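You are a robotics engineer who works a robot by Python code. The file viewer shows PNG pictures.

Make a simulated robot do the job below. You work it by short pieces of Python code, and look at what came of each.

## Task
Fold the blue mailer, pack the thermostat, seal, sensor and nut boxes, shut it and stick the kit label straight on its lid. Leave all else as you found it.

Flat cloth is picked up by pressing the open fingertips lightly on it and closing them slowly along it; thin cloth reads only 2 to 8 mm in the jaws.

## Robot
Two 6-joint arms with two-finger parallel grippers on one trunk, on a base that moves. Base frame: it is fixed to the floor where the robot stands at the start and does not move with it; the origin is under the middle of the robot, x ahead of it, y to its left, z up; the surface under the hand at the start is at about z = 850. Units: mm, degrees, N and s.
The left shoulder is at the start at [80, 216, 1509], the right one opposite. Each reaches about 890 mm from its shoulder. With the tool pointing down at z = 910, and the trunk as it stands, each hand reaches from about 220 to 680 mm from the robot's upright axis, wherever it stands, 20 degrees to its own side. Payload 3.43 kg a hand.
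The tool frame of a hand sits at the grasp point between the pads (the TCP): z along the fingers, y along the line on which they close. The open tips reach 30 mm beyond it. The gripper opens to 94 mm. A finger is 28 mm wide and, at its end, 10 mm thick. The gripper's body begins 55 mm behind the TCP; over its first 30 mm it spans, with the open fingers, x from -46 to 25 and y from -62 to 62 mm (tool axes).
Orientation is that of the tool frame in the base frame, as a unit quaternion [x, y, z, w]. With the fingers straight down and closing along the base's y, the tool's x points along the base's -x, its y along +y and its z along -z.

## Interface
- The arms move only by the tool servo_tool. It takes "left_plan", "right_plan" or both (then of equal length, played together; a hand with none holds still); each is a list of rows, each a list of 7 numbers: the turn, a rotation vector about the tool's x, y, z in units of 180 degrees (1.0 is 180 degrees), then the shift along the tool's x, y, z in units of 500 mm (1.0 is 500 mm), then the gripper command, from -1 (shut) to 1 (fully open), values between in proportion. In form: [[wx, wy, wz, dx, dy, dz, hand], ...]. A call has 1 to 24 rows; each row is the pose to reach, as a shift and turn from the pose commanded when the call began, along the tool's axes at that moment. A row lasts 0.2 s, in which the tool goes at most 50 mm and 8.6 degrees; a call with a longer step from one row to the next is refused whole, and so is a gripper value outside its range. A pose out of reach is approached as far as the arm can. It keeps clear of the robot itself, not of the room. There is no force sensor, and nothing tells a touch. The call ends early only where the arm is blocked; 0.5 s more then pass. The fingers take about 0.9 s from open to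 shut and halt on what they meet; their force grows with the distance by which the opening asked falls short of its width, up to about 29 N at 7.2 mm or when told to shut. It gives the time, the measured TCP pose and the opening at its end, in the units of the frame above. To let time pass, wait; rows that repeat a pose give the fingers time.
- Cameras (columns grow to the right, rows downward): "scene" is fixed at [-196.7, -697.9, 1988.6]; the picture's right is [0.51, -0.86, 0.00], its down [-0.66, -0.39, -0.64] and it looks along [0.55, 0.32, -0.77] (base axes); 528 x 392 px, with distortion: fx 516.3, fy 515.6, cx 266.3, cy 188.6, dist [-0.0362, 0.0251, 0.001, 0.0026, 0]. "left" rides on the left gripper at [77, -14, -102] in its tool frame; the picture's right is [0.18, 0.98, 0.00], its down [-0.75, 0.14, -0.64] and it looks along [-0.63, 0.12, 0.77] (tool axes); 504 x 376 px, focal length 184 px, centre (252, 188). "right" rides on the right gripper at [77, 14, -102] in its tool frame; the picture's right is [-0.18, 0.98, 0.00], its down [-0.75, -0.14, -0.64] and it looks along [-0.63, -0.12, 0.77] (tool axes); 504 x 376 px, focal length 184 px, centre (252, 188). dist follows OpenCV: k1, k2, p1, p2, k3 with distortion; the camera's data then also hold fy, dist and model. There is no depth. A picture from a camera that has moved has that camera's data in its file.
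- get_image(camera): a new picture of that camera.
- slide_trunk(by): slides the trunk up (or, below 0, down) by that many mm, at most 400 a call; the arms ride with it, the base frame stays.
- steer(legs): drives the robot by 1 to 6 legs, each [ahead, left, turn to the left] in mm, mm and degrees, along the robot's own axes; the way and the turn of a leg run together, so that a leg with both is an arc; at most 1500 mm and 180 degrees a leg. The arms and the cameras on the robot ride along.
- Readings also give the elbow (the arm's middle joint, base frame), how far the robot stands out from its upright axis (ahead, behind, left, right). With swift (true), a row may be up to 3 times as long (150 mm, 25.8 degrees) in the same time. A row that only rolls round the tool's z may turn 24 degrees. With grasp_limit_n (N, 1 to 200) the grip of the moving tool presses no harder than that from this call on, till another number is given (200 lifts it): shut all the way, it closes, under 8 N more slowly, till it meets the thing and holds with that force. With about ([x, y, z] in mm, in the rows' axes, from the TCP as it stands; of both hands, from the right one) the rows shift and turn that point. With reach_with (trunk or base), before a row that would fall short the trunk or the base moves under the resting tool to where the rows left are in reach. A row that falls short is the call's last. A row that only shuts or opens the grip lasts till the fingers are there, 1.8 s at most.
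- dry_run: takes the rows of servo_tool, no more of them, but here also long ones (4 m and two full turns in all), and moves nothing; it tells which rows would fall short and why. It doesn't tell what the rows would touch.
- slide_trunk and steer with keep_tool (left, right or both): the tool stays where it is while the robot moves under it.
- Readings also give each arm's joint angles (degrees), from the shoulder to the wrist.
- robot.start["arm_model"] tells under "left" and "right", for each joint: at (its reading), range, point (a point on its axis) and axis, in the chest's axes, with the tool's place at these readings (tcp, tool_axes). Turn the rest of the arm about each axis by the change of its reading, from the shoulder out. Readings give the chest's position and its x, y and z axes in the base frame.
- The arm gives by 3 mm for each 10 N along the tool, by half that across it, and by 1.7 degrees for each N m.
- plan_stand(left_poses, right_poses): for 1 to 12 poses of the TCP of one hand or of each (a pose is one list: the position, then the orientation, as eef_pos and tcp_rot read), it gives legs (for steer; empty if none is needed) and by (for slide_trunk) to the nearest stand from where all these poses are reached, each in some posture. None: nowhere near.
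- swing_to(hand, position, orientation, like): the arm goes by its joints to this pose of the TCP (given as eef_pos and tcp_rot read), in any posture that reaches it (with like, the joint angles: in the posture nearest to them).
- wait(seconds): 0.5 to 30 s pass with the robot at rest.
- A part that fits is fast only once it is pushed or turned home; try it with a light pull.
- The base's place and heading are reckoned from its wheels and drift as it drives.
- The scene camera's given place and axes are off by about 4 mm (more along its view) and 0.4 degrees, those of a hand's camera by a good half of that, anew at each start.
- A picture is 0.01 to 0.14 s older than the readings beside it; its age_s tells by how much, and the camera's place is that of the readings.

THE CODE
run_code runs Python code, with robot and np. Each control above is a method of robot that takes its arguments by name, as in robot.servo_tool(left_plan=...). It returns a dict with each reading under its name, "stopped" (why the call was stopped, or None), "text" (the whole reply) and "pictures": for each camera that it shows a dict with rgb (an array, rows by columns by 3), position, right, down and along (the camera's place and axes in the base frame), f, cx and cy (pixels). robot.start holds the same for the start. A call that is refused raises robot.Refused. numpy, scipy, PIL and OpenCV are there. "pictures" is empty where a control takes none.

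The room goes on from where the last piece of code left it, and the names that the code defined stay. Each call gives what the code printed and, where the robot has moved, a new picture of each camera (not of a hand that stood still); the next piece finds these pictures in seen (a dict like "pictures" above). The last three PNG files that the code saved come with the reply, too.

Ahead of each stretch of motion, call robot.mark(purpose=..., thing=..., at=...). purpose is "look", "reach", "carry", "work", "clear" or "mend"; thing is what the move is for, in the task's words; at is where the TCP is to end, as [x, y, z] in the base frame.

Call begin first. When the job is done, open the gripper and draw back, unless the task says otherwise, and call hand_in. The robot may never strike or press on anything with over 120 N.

Request:
begin()

```text
The code runs in /workdir/runs/start0.
time: 0.0
left_eef_pos: [464.3, 556.8, 1103.3]
left_tcp_rot: [0.001, 1.0, -0.001, 0.0]
left_gripper_width: 94.0
left_joint angles: [41.6, 29.2, 0.0, 85.1, 0.0, -114.4, -41.6]
left_elbow: [237.0, 354.7, 1209.8]
right_eef_pos: [435.8, -152.6, 1035.3]
right_tcp_rot: [0.0, 1.0, 0.0, 0.0]
right_gripper_width: 93.8
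right_joint angles: [-10.1, 2.7, 0.0, 110.6, 0.0, -113.4, 10.1]
right_elbow: [132.7, -206.3, 1145.9]
trunk travel left (down, up): [-840.0, 0.0]
robot x, y, heading: [1.5, -0.0, -0.1]
stands out: [519.0, 332.0, 619.0, 304.0]
chest position: [1.0, -0.1, 1509.7]
chest axes: [[1.0, 0.0, -0.0002], [0.0, 1.0, -0.0001], [0.0002, 0.0001, 1.0]]
at 0 s; pictures: scene, right, left
```

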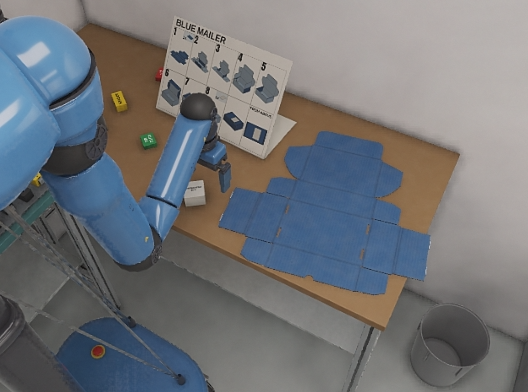

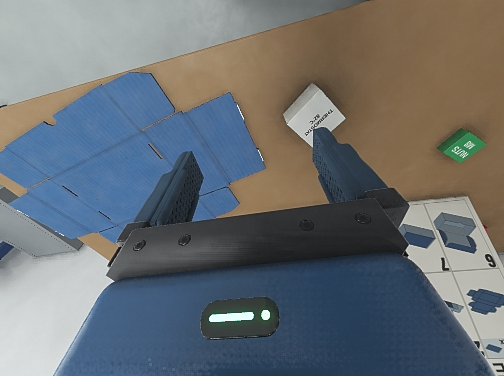

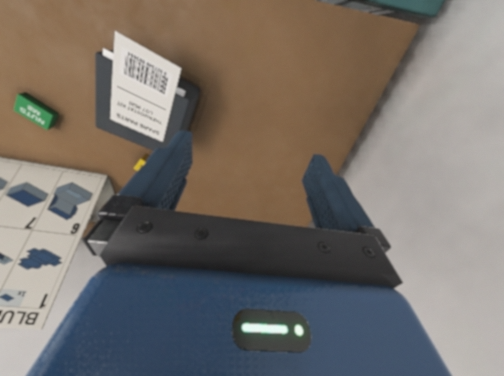

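```python
from PIL import Image
import cv2, json
print(robot.start.keys())
for k,v in robot.start.items():
    if k not in('pictures','text'): print(k, v)
for c,p in robot.start['pictures'].items():
    print(c,{k:v for k,v in p.items() if k!='rgb'})
def save(im,name,box=None,s=3):
    a=Image.fromarray(im)
    if box: a=a.crop(box)
    a=a.resize((int(a.width*s),int(a.height*s)),Image.LANCZOS); a.save(name)
P=robot.start['pictures']
save(P['scene']['rgb'],'a.png',(140,0,310,170),7)
save(P['scene']['rgb'],'b.png',(200,110,450,320),5)
save(P['right']['rgb'],'c.png',None,3)
```

```text
dict_keys(['stopped', 'text', 'time', 'left_eef_pos', 'left_tcp_rot', 'left_gripper_width', 'left_joint angles', 'left_elbow', 'right_eef_pos', 'right_tcp_rot', 'right_gripper_width', 'right_joint angles', 'right_elbow', 'trunk travel left (down, up)', 'robot x, y, heading', 'stands out', 'chest position', 'chest axes', 'pictures', 'arm_model'])
stopped None
time 0.0
left_eef_pos [464.3, 556.8, 1103.3]
left_tcp_rot [0.001, 1.0, -0.001, 0.0]
left_gripper_width 94.0
left_joint angles [41.6, 29.2, 0.0, 85.1, 0.0, -114.4, -41.6]
left_elbow [237.0, 354.7, 1209.8]
right_eef_pos [435.8, -152.6, 1035.3]
right_tcp_rot [0.0, 1.0, 0.0, 0.0]
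right_gripper_width 93.8
right_joint angles [-10.1, 2.7, 0.0, 110.6, 0.0, -113.4, 10.1]
right_elbow [132.7, -206.3, 1145.9]
trunk travel left (down, up) [-840.0, 0.0]
robot x, y, heading [1.5, -0.0, -0.1]
stands out [519.0, 332.0, 619.0, 304.0]
chest position [1.0, -0.1, 1509.7]
chest axes [[1.0, 0.0, -0.0002], [0.0, 1.0, -0.0001], [0.0002, 0.0001, 1.0]]
arm_model {'left': {'at': [41.56, 29.24, 0.0, 85.12, 0.0, -114.36, -41.56], 'range': [[-107.0, 107.0], [-66.0, 124.0], [0.0, 0.0], [2.0, 147.0], [-164.0, 164.0], [-115.0, 115.0], [-172.0, 172.0]], 'point': [[79.7, 215.5, 102.1], [79.7, 215.5, 0.2], [119.5, 250.7, -94.6], [236.4, 354.4, -297.9], [317.1, 425.9, -289.7], [464.3, 556.4, -200.5], [464.3, 556.4, -270.5]], 'axis': [[-0.0002, -0.0001, 1.0], [0.6634, -0.7483, 0.0001], [0.0, 0.0, 0.0], [0.6634, -0.7483, 0.0001], [-0.6815, -0.6043, -0.4128], [0.6634, -0.7483, 0.0], [-0.0002, -0.0002, 1.0]], 'slides': [False, False, False, False, False, False, False], 'tcp': [464.3, 556.5, -405.5], 'tool_axes': [[-1.0, 0.0, -0.0002], [0.0, 1.0, 0.0002], [0.0002, 0.0002, -1.0]]}, 'right': {'at': [-10.13, 2.74, 0.0, 110.64, 0.0, -113.38, 10.13], 'range': [[-107.0, 107.0], [-66.0, 124.0], [0.0, 0.0], [2.0, 147.0], [-164.0, 164.0], [-115.0, 115.0], [-172.0, 172.0]], 'point': [[79.7, -215.8, 102.1], [79.7, -215.8, 0.2], [84.8, -214.8, -108.4], [133.2, -206.2, -360.0], [239.5, -187.2, -353.7], [434.6, -152.3, -268.0], [434.6, -152.3, -338.0]], 'axis': [[0.0002, 0.0001, -1.0], [0.1759, -0.9844, -0.0001], [0.0, 0.0, 0.0], [0.1759, -0.9844, -0.0001], [0.9035, 0.1614, 0.3969], [0.1759, -0.9844, 0.0], [0.0002, 0.0, -1.0]], 'slides': [False, False, False, False, False, False, False], 'tcp': [434.6, -152.3, -473.0], 'tool_axes': [[-1.0, 0.0, -0.0002], [0.0, 1.0, 0.0], [0.0002, 0.0, -1.0]]}}
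scene {'position': array([-196.7, -697.9, 1988.6]), 'right': array([ 0.5086, -0.861 ,  0.    ]), 'down': array([-0.6628, -0.3915, -0.6383]), 'along': array([ 0.5496,  0.3246, -0.7698]), 'f': 516.3, 'cx': 266.3, 'cy': 188.6, 'fy': 515.6, 'dist': array([-0.0362,  0.0251,  0.001 ,  0.0026,  0.    ]), 'model': 'radial', 'age_s': 0.113}
right {'position': array([ 359.9, -137.2, 1137.3]), 'right': array([1.843e-01, 9.829e-01, 1.000e-04]), 'down': array([ 0.7543, -0.1414,  0.6411]), 'along': array([ 0.6301, -0.1181, -0.7674]), 'f': 184.0, 'cx': 252.0, 'cy': 188.0, 'age_s': 0.119}
left {'position': array([ 388.1,  543.2, 1205.8]), 'right': array([-0.1851,  0.9827,  0.0016]), 'down': array([0.7539, 0.141 , 0.6416]), 'along': array([ 0.6304,  0.12  , -0.767 ]), 'f': 184.0, 'cx': 252.0, 'cy': 188.0, 'age_s': 0.125}
at 0 s; pictures: a.png, b.png, c.png
```

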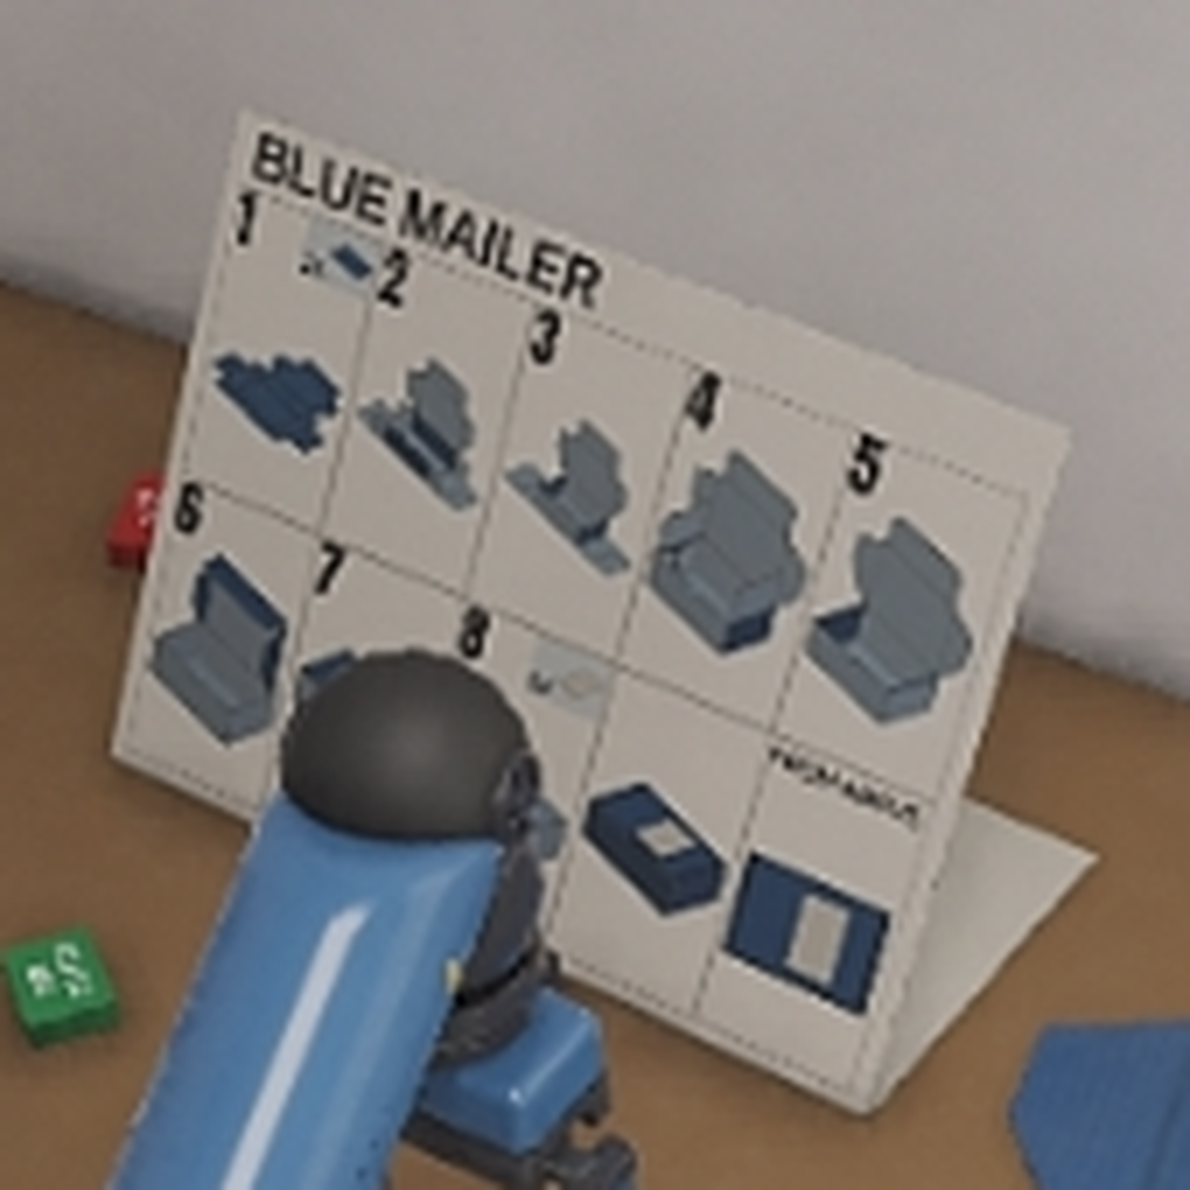

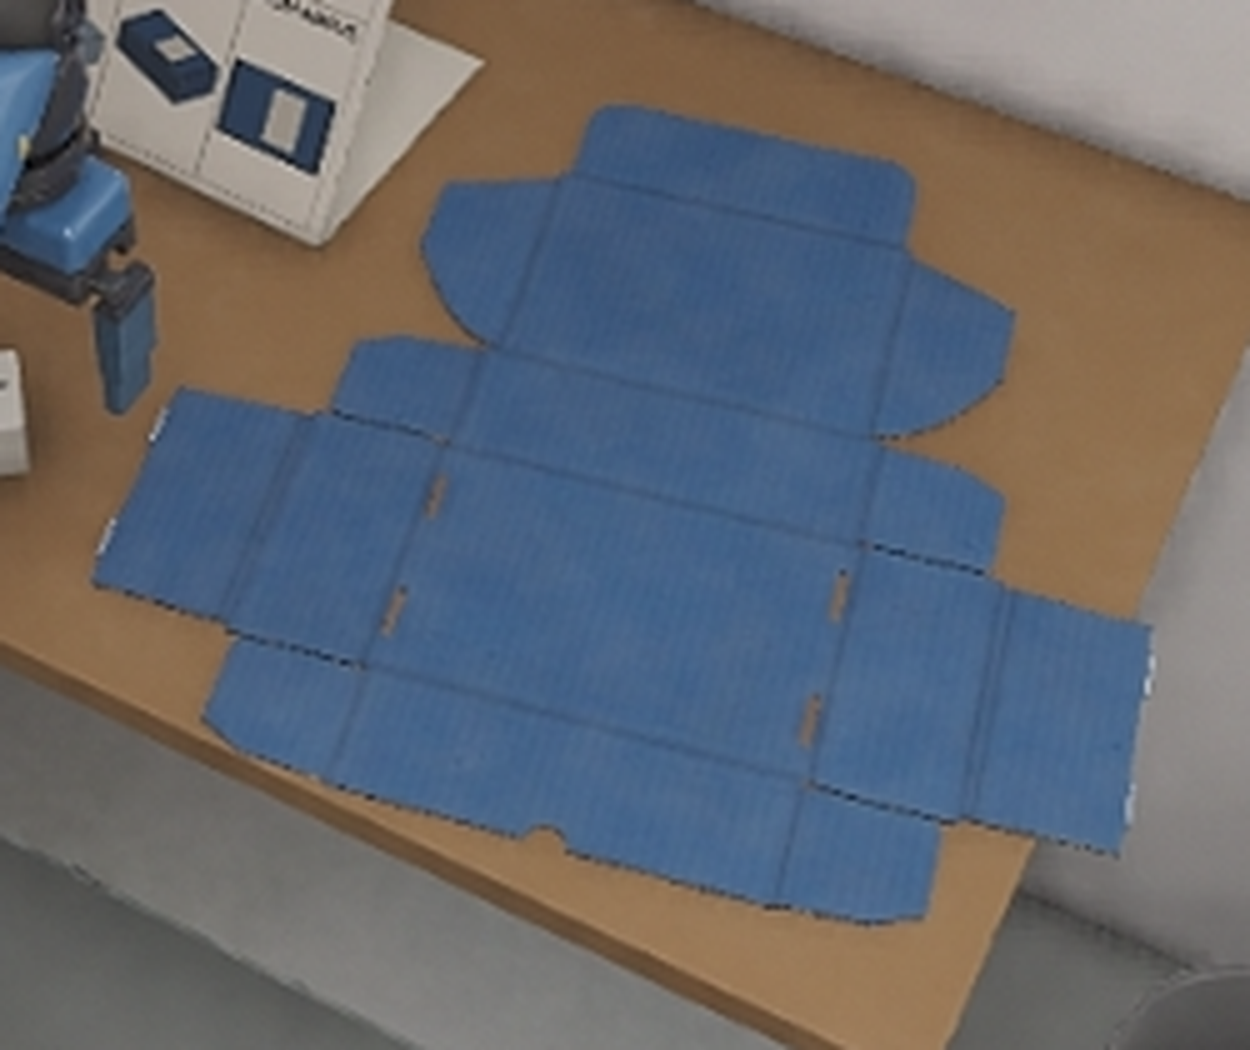

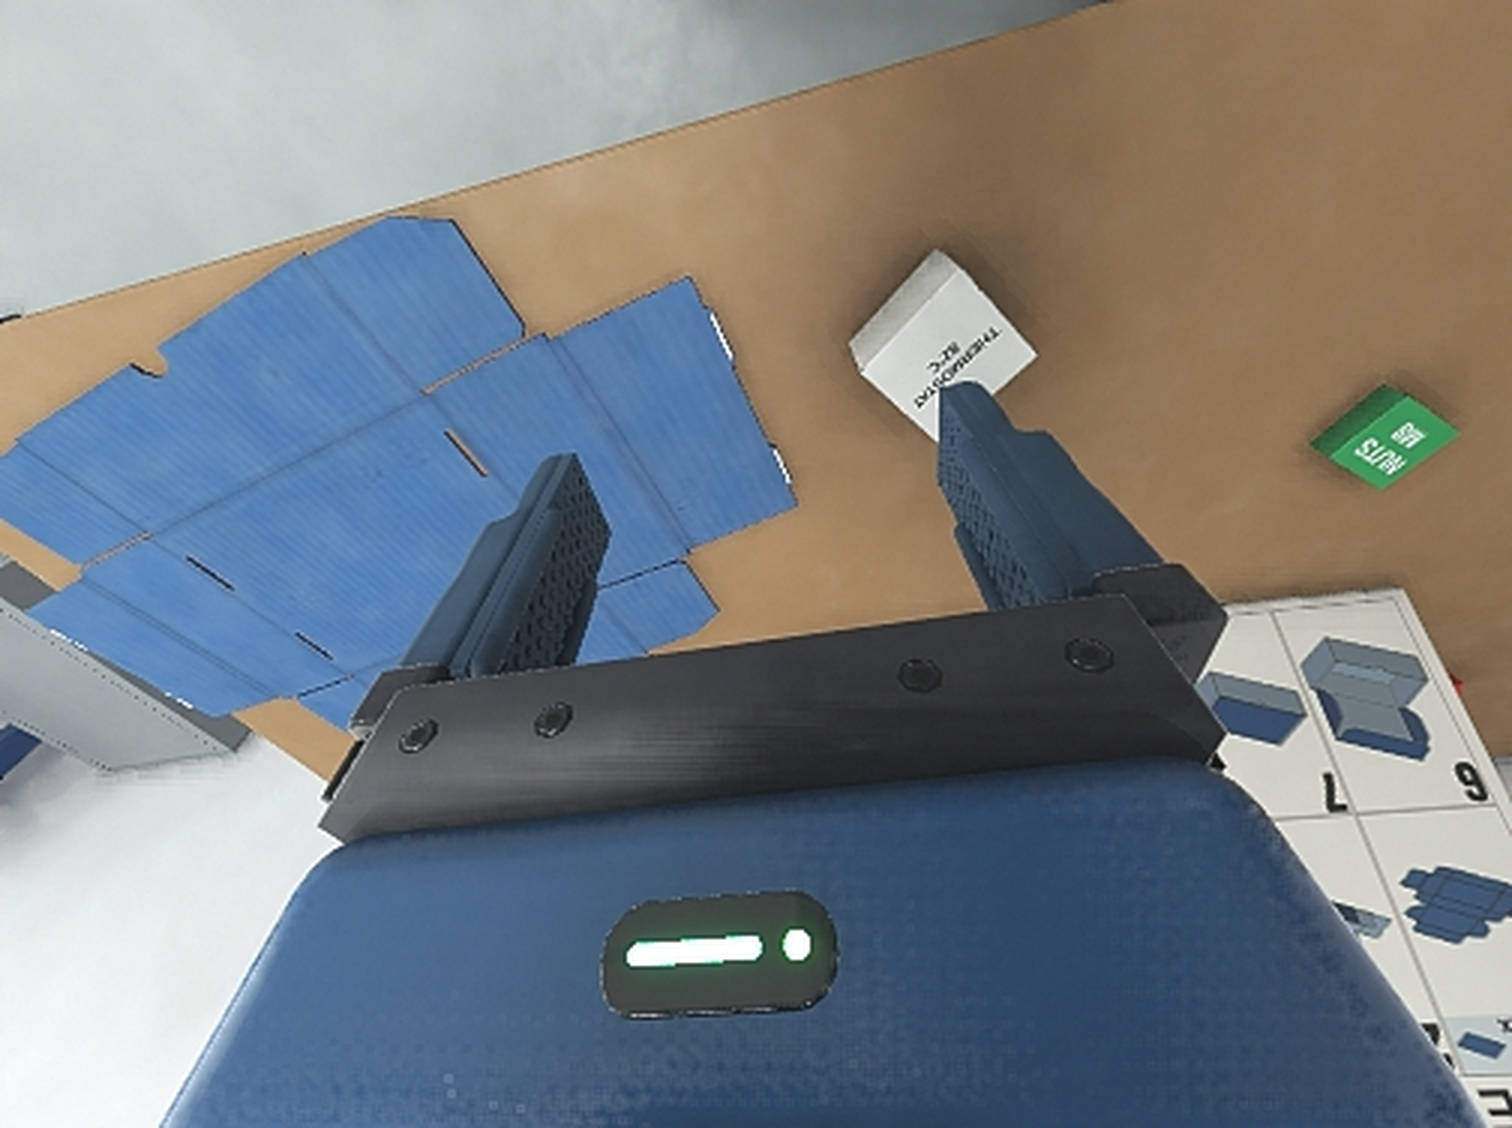

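```python
from PIL import ImageDraw
def camR(p): return np.array([p['right'],p['down'],p['along']],float)
def proj(p,X):
    X=np.asarray(X,float); sh=X.shape[:-1]
    c=(X.reshape(-1,3)-np.array(p['position']))@camR(p).T
    x=c[:,0]/c[:,2]; y=c[:,1]/c[:,2]
    if 'dist' in p and p['dist'] is not None:
        k1,k2,p1,p2,k3=p['dist']; r2=x*x+y*y
        rad=1+k1*r2+k2*r2*r2+k3*r2**3
        x,y=x*rad+2*p1*x*y+p2*(r2+2*x*x), y*rad+p1*(r2+2*y*y)+2*p2*x*y
    u=p['f']*x+p['cx']; v=p.get('fy',p['f'])*y+p['cy']
    u[c[:,2]<=1]=-1e4; v[c[:,2]<=1]=-1e4
    return np.stack([u,v],-1).reshape(*sh,2)
def ray(p,u,v):
    x=(u-p['cx'])/p['f']; y=(v-p['cy'])/p.get('fy',p['f'])
    if 'dist' in p and p['dist'] is not None:
        K=np.array([[p['f'],0,p['cx']],[0,p['fy'],p['cy']],[0,0,1]])
        x,y=cv2.undistortPoints(np.array([[[u,v]]],float),K,np.array(p['dist']))[0,0]
    d=np.array([x,y,1.])@camR(p); return d/np.linalg.norm(d)
def unp(p,u,v,z=850):
    d=ray(p,u,v); o=np.array(p['position']); return o+d*(z-o[2])/d[2]
def tri(obs):
    A=np.zeros((3,3)); b=np.zeros(3)
    for p,u,v in obs:
        d=ray(p,u,v); M=np.eye(3)-np.outer(d,d); A+=M; b+=M@np.array(p['position'])
    X=np.linalg.solve(A,b)
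    return X,[np.round(proj(p,X)-[u,v],1) for p,u,v in obs]
def ortho(p,name,x0,x1,y0,y1,z=850,s=2,grid=50):
    # picture up = +x, left = +y
    xs=x1-np.arange(int((x1-x0)*s))/s; ys=y1-np.arange(int((y1-y0)*s))/s
    XX,YY=np.meshgrid(xs,ys,indexing='ij')
    uv=proj(p,np.stack([XX,YY,np.full_like(XX,z)],-1)).astype(np.float32)
    im=cv2.remap(p['rgb'],uv[...,0],uv[...,1],cv2.INTER_CUBIC)
    a=Image.fromarray(im); d=ImageDraw.Draw(a,'RGBA')
    if grid:
        for x in range(int(np.ceil(x0/grid)*grid),int(x1),grid):
            d.line([(0,(x1-x)*s),(a.width,(x1-x)*s)],fill=(255,255,0,70)); d.text((2,(x1-x)*s),str(x),fill=(255,255,255))
        for y in range(int(np.ceil(y0/grid)*grid),int(y1),grid):
            d.line([((y1-y)*s,0),((y1-y)*s,a.height)],fill=(255,255,0,70)); d.text(((y1-y)*s+2,2),str(y),fill=(255,255,255))
    if name: a.save(name)
    return a
ortho(P['scene'],'a.png',300,1000,-800,-100)
ortho(P['right'],'b.png',300,1000,-800,-100)
ortho(P['scene'],'c.png',250,1100,-800,900,s=1,grid=100)
```

```text
at 0 s; pictures: a.png, b.png, c.png
```

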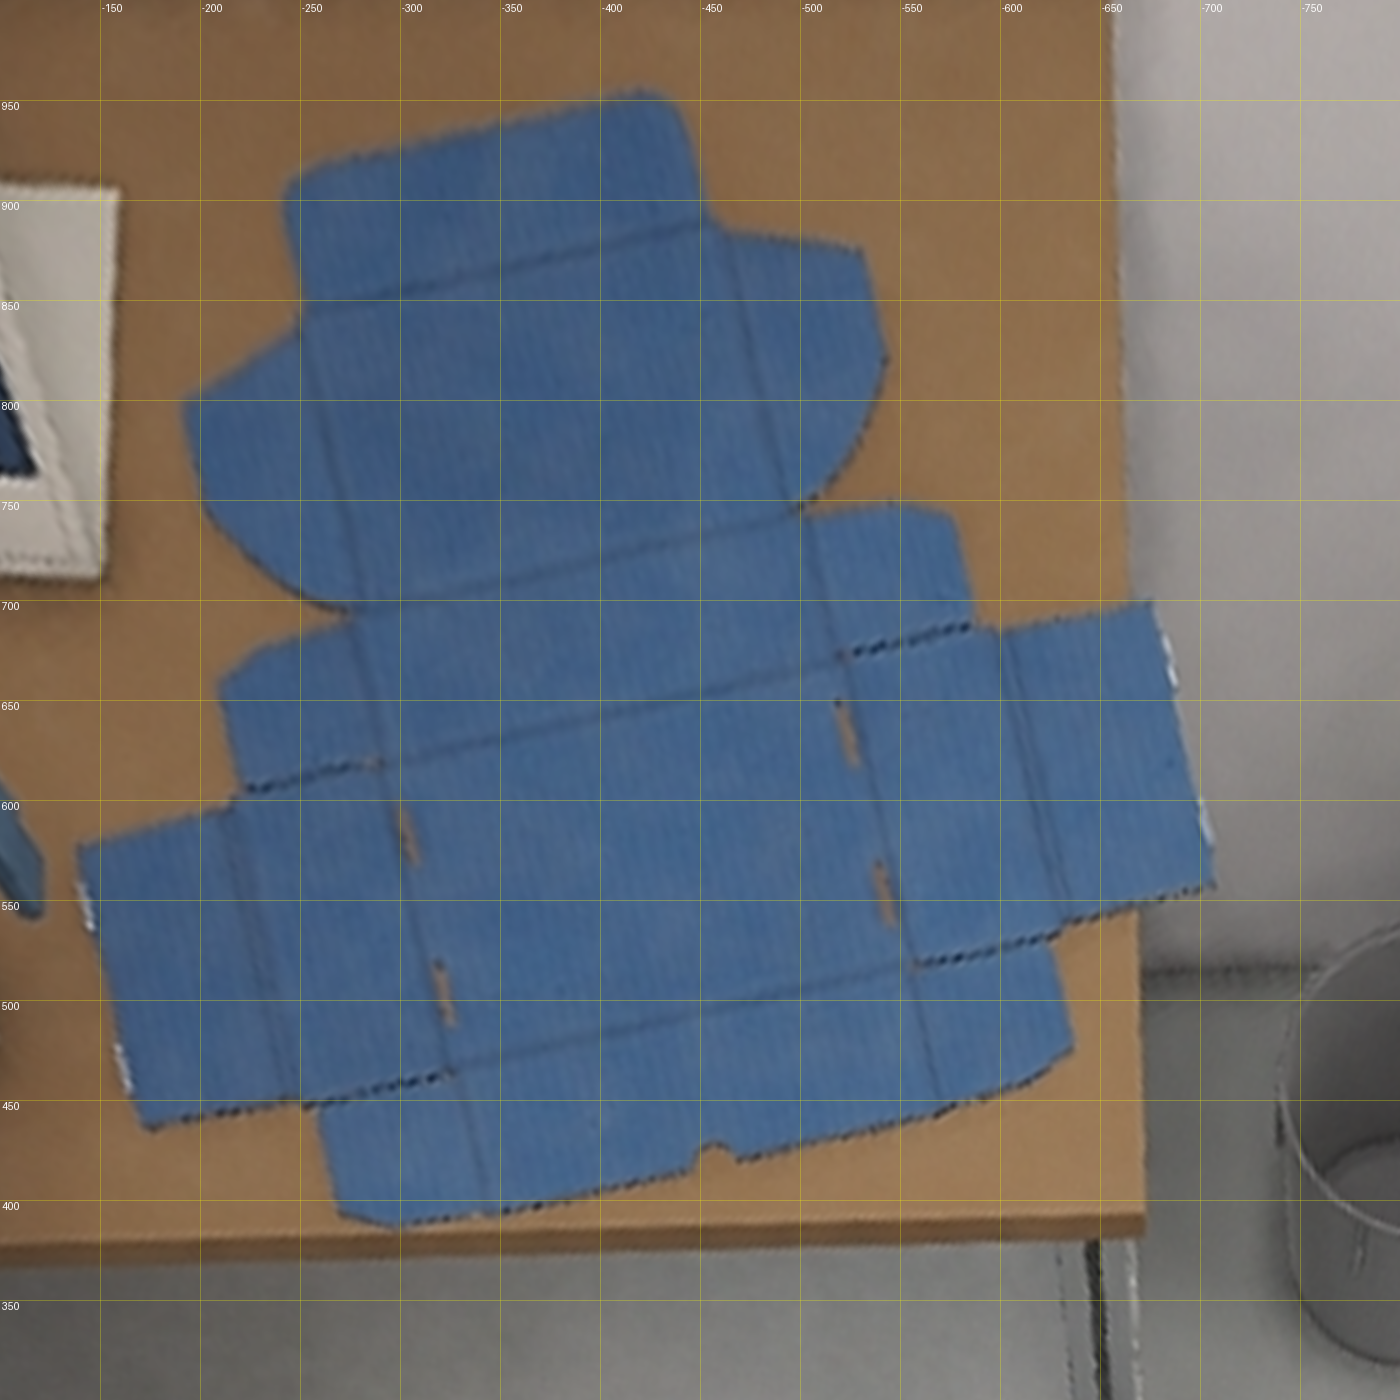

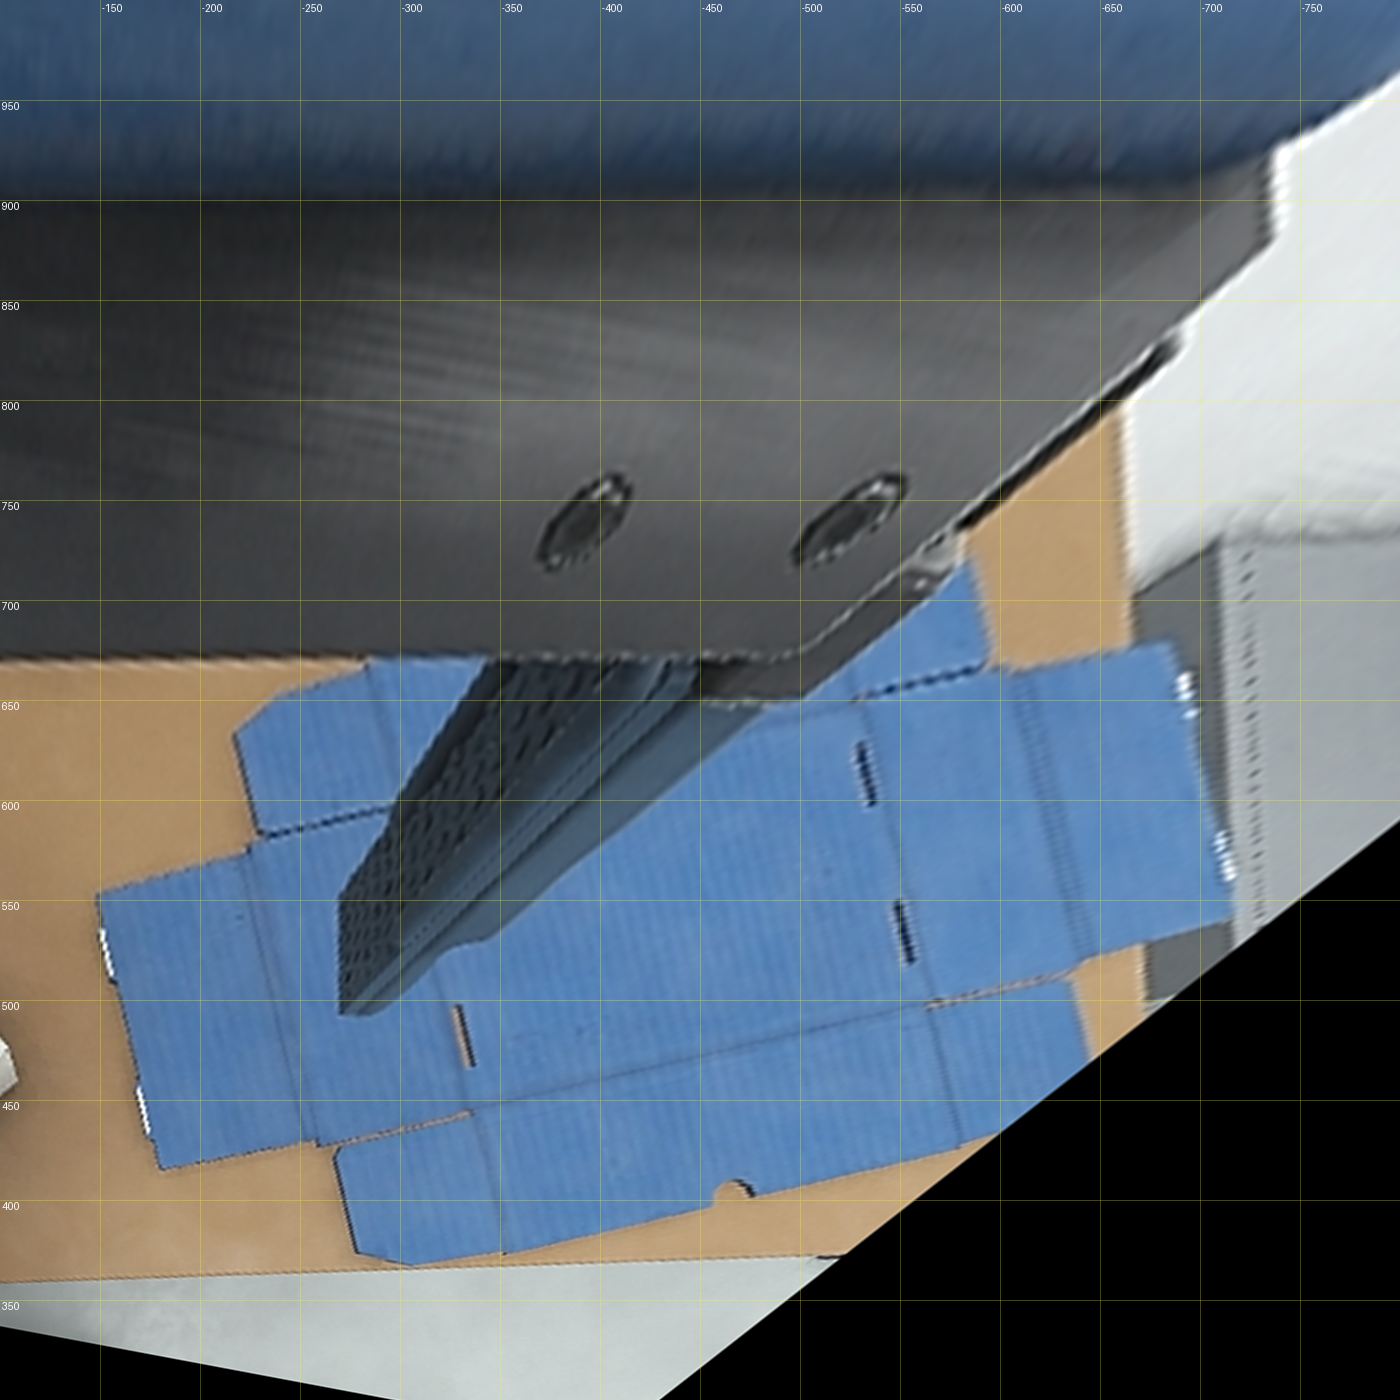

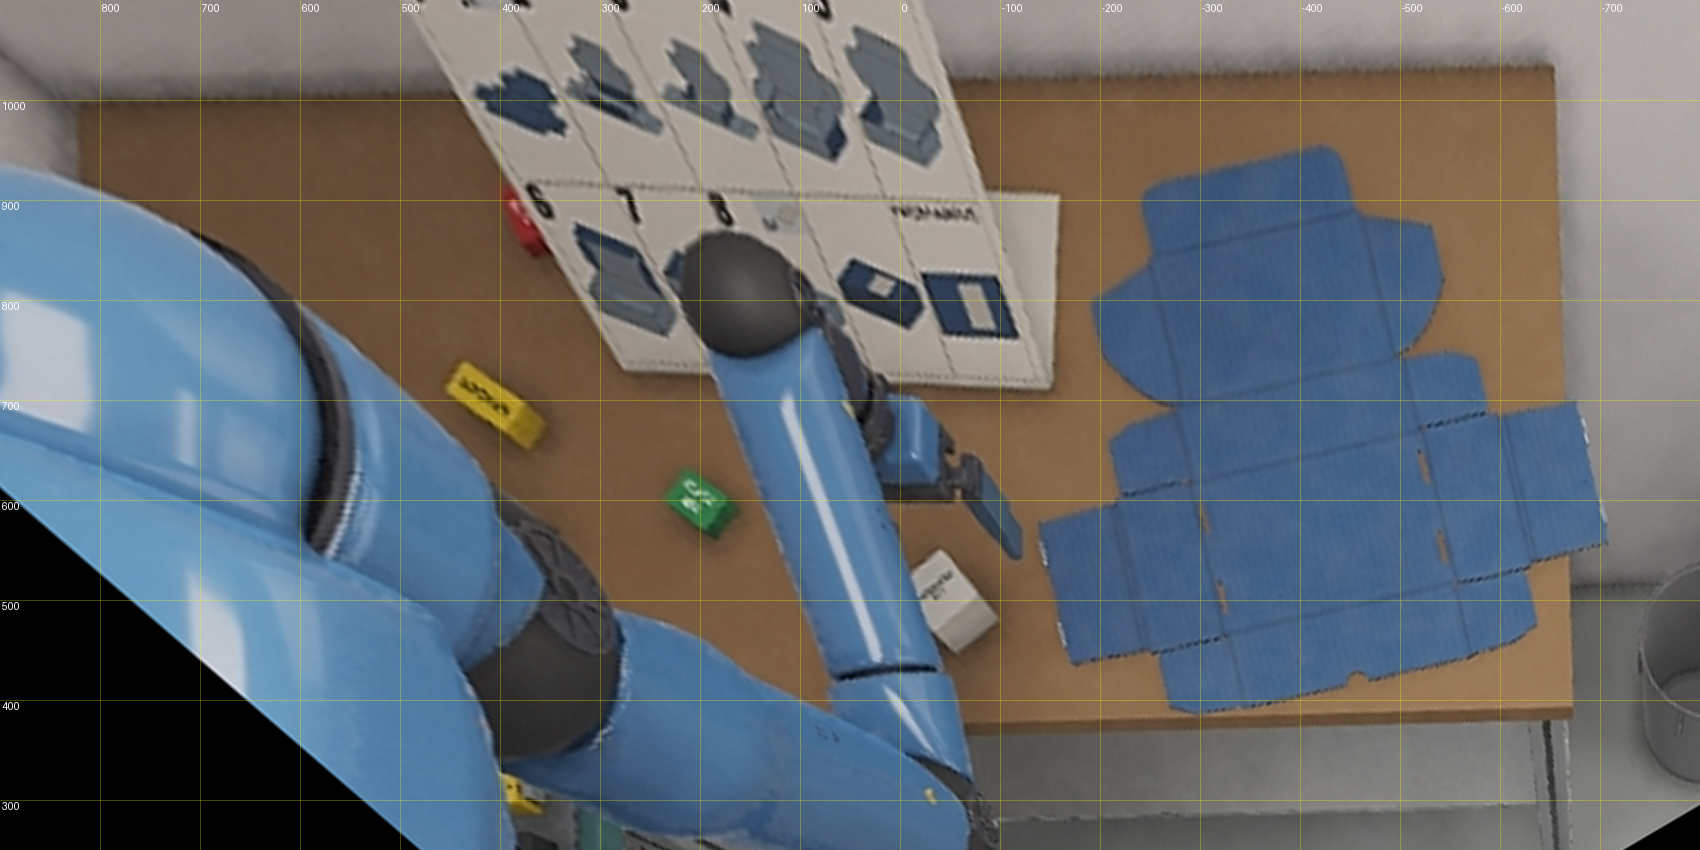

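```python
save(np.ascontiguousarray(P['left']['rgb'][::-1,::-1]),'a.png',None,3)
save(P['scene']['rgb'],'b.png',(0,0,264,392),3.5)
ortho(P['left'],'c.png',300,900,100,900,s=2)
```

```text
at 0 s; pictures: a.png, b.png, c.png
```

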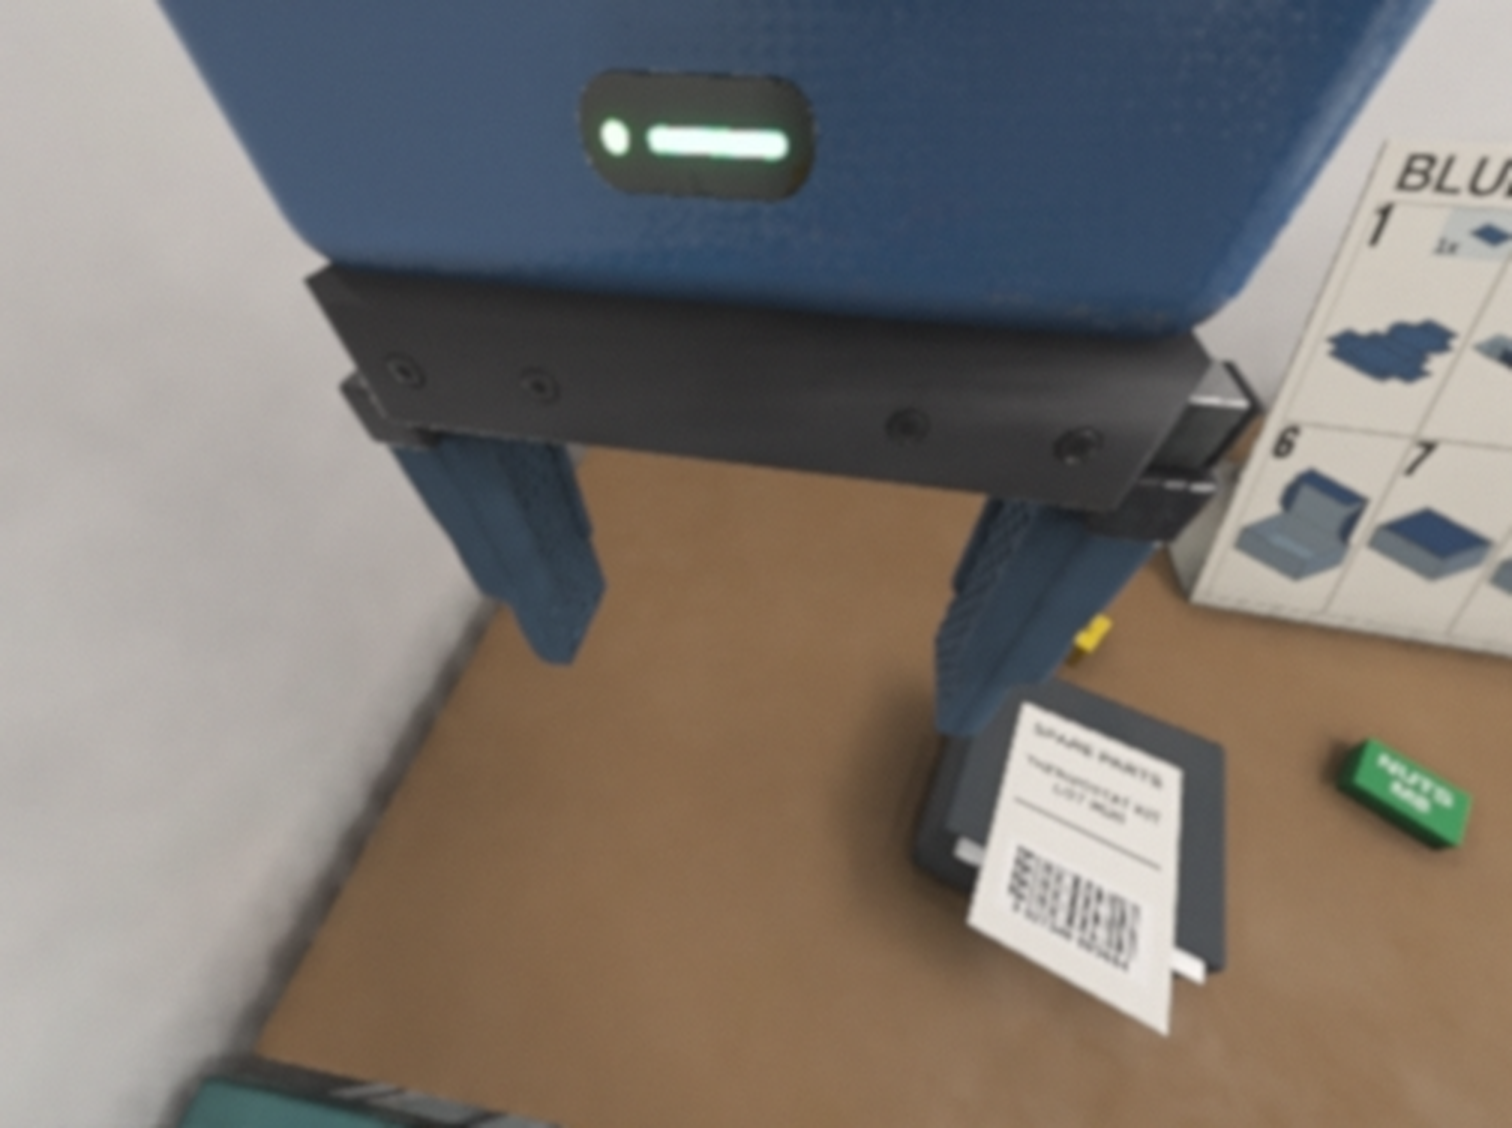

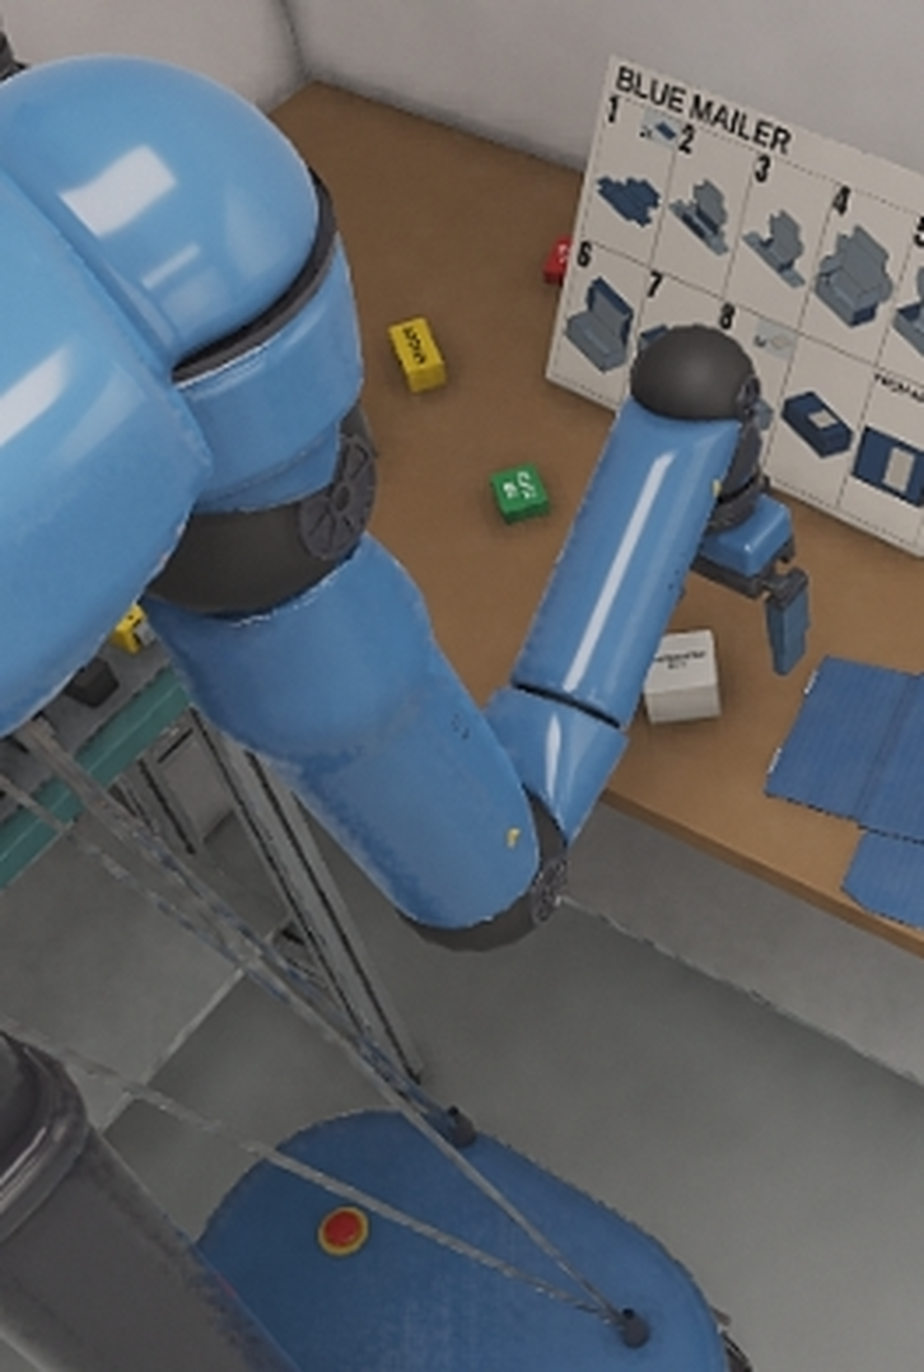

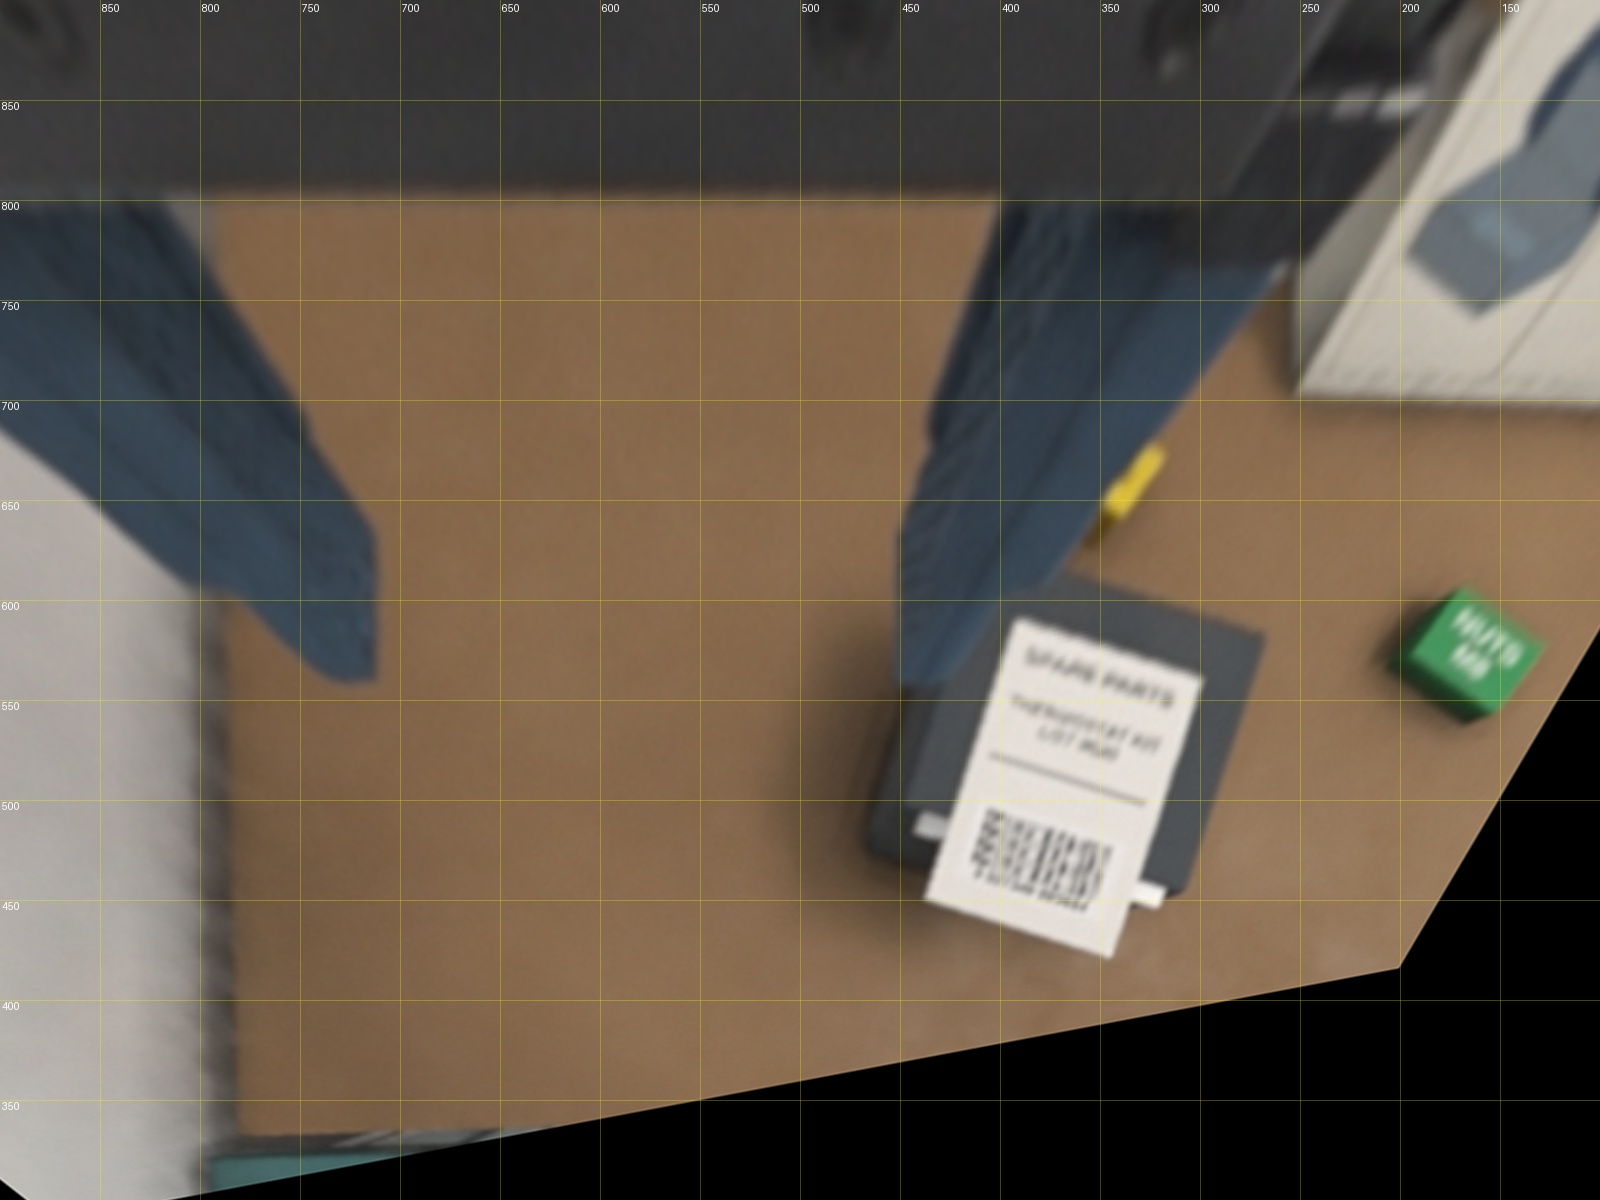

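```python
from scipy.spatial.transform import Rotation as Rot, Slerp
from scipy.optimize import least_squares
S0=P['scene']
for nm,(u,v),zs in [('base front',(110,318),(150,250,350)),('base fr2',(175,341),(150,250,350)),('base fr3',(205,380),(150,250,350)),('base left',(60,355),(150,250,350)),('estop',(98,352),(150,250,350)),
  ('bin rim l',(420,328),(250,350)),('bin rim near',(462,368),(250,350)),('bin rim far',(452,305),(250,350)),('leg foot left',(119,308),(0,)),('leg r top',(373,330),(800,)),('floorline',(250,302),(0,)),('floorline',(350,355),(0,))]:
    print(nm,[np.round(unp(S0,u,v,z)) for z in zs])
AM=robot.start['arm_model']
def rotm(a,t):
    return Rot.from_rotvec(np.array(a)/np.linalg.norm(a)*t).as_matrix()
JI=[0,1,3,4,5,6]
def fk(h,q,full=False):
    m=AM[h]; R=np.eye(3); t=np.zeros(3); pts=[]
    for i in range(7):
        p=np.array(m['point'][i]); pts.append(R@p+t)
        if i==2: continue
        Ri=rotm(m['axis'][i],np.radians(q[i]-m['at'][i]))
        t=R@(p-Ri@p)+t; R=R@Ri
    pos=R@np.array(m['tcp'])+t; Rt=R@np.array(m['tool_axes']).T
    return (pos,Rt,pts) if full else (pos,Rt)
for h in('left','right'):
    p,R,pts=fk(h,[0]*7,True); print(h,np.round(p),np.round(R,2),np.round(pts))
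ortho(S0,'a.png',-300,1200,-1400,600,z=0,s=.7,grid=100)
save(P['right']['rgb'],'b.png',(100,110,420,260),5)
```

```text
base front [array([252., 267., 150.]), array([228., 214., 250.]), array([203., 162., 350.])]
base fr2 [array([306.,  -5., 150.]), array([279., -42., 250.]), array([252., -80., 350.])]
base fr3 [array([ 244., -184.,  150.]), array([ 220., -212.,  250.]), array([ 196., -240.,  350.])]
base left [array([ 45., 327., 150.]), array([ 32., 271., 250.]), array([ 18., 216., 350.])]
estop [array([126., 214., 150.]), array([108., 165., 250.]), array([ 91., 115., 350.])]
bin rim l [array([ 765., -768.,  250.]), array([ 710., -764.,  350.])]
bin rim near [array([ 699., -943.,  250.]), array([ 647., -928.,  350.])]
bin rim far [array([ 912., -839.,  250.]), array([ 848., -831.,  350.])]
leg foot left [array([343., 343.,   0.])]
leg r top [array([ 398., -649.,  800.])]
floorline [array([ 650., -117.,    0.])]
floorline [array([ 654., -579.,    0.])]
left [  80.  216. -885.] [[-1.  0.  0.]
 [ 0.  1.  0.]
 [-0.  0. -1.]] [[  80.  216.  102.]
 [  80.  216.    0.]
 [  80.  215. -108.]
 [ 117.  216. -362.]
 [  80.  216. -464.]
 [  80.  216. -680.]
 [  80.  216. -750.]]
right [  80. -216. -885.] [[-1. -0.  0.]
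 [-0.  1.  0.]
 [-0.  0. -1.]] [[  80. -216.  102.]
 [  80. -216.    0.]
 [  80. -216. -109.]
 [ 117. -216. -362.]
 [  80. -216. -464.]
 [  80. -216. -680.]
 [  80. -216. -750.]]
at 0 s; pictures: a.png, b.png
```

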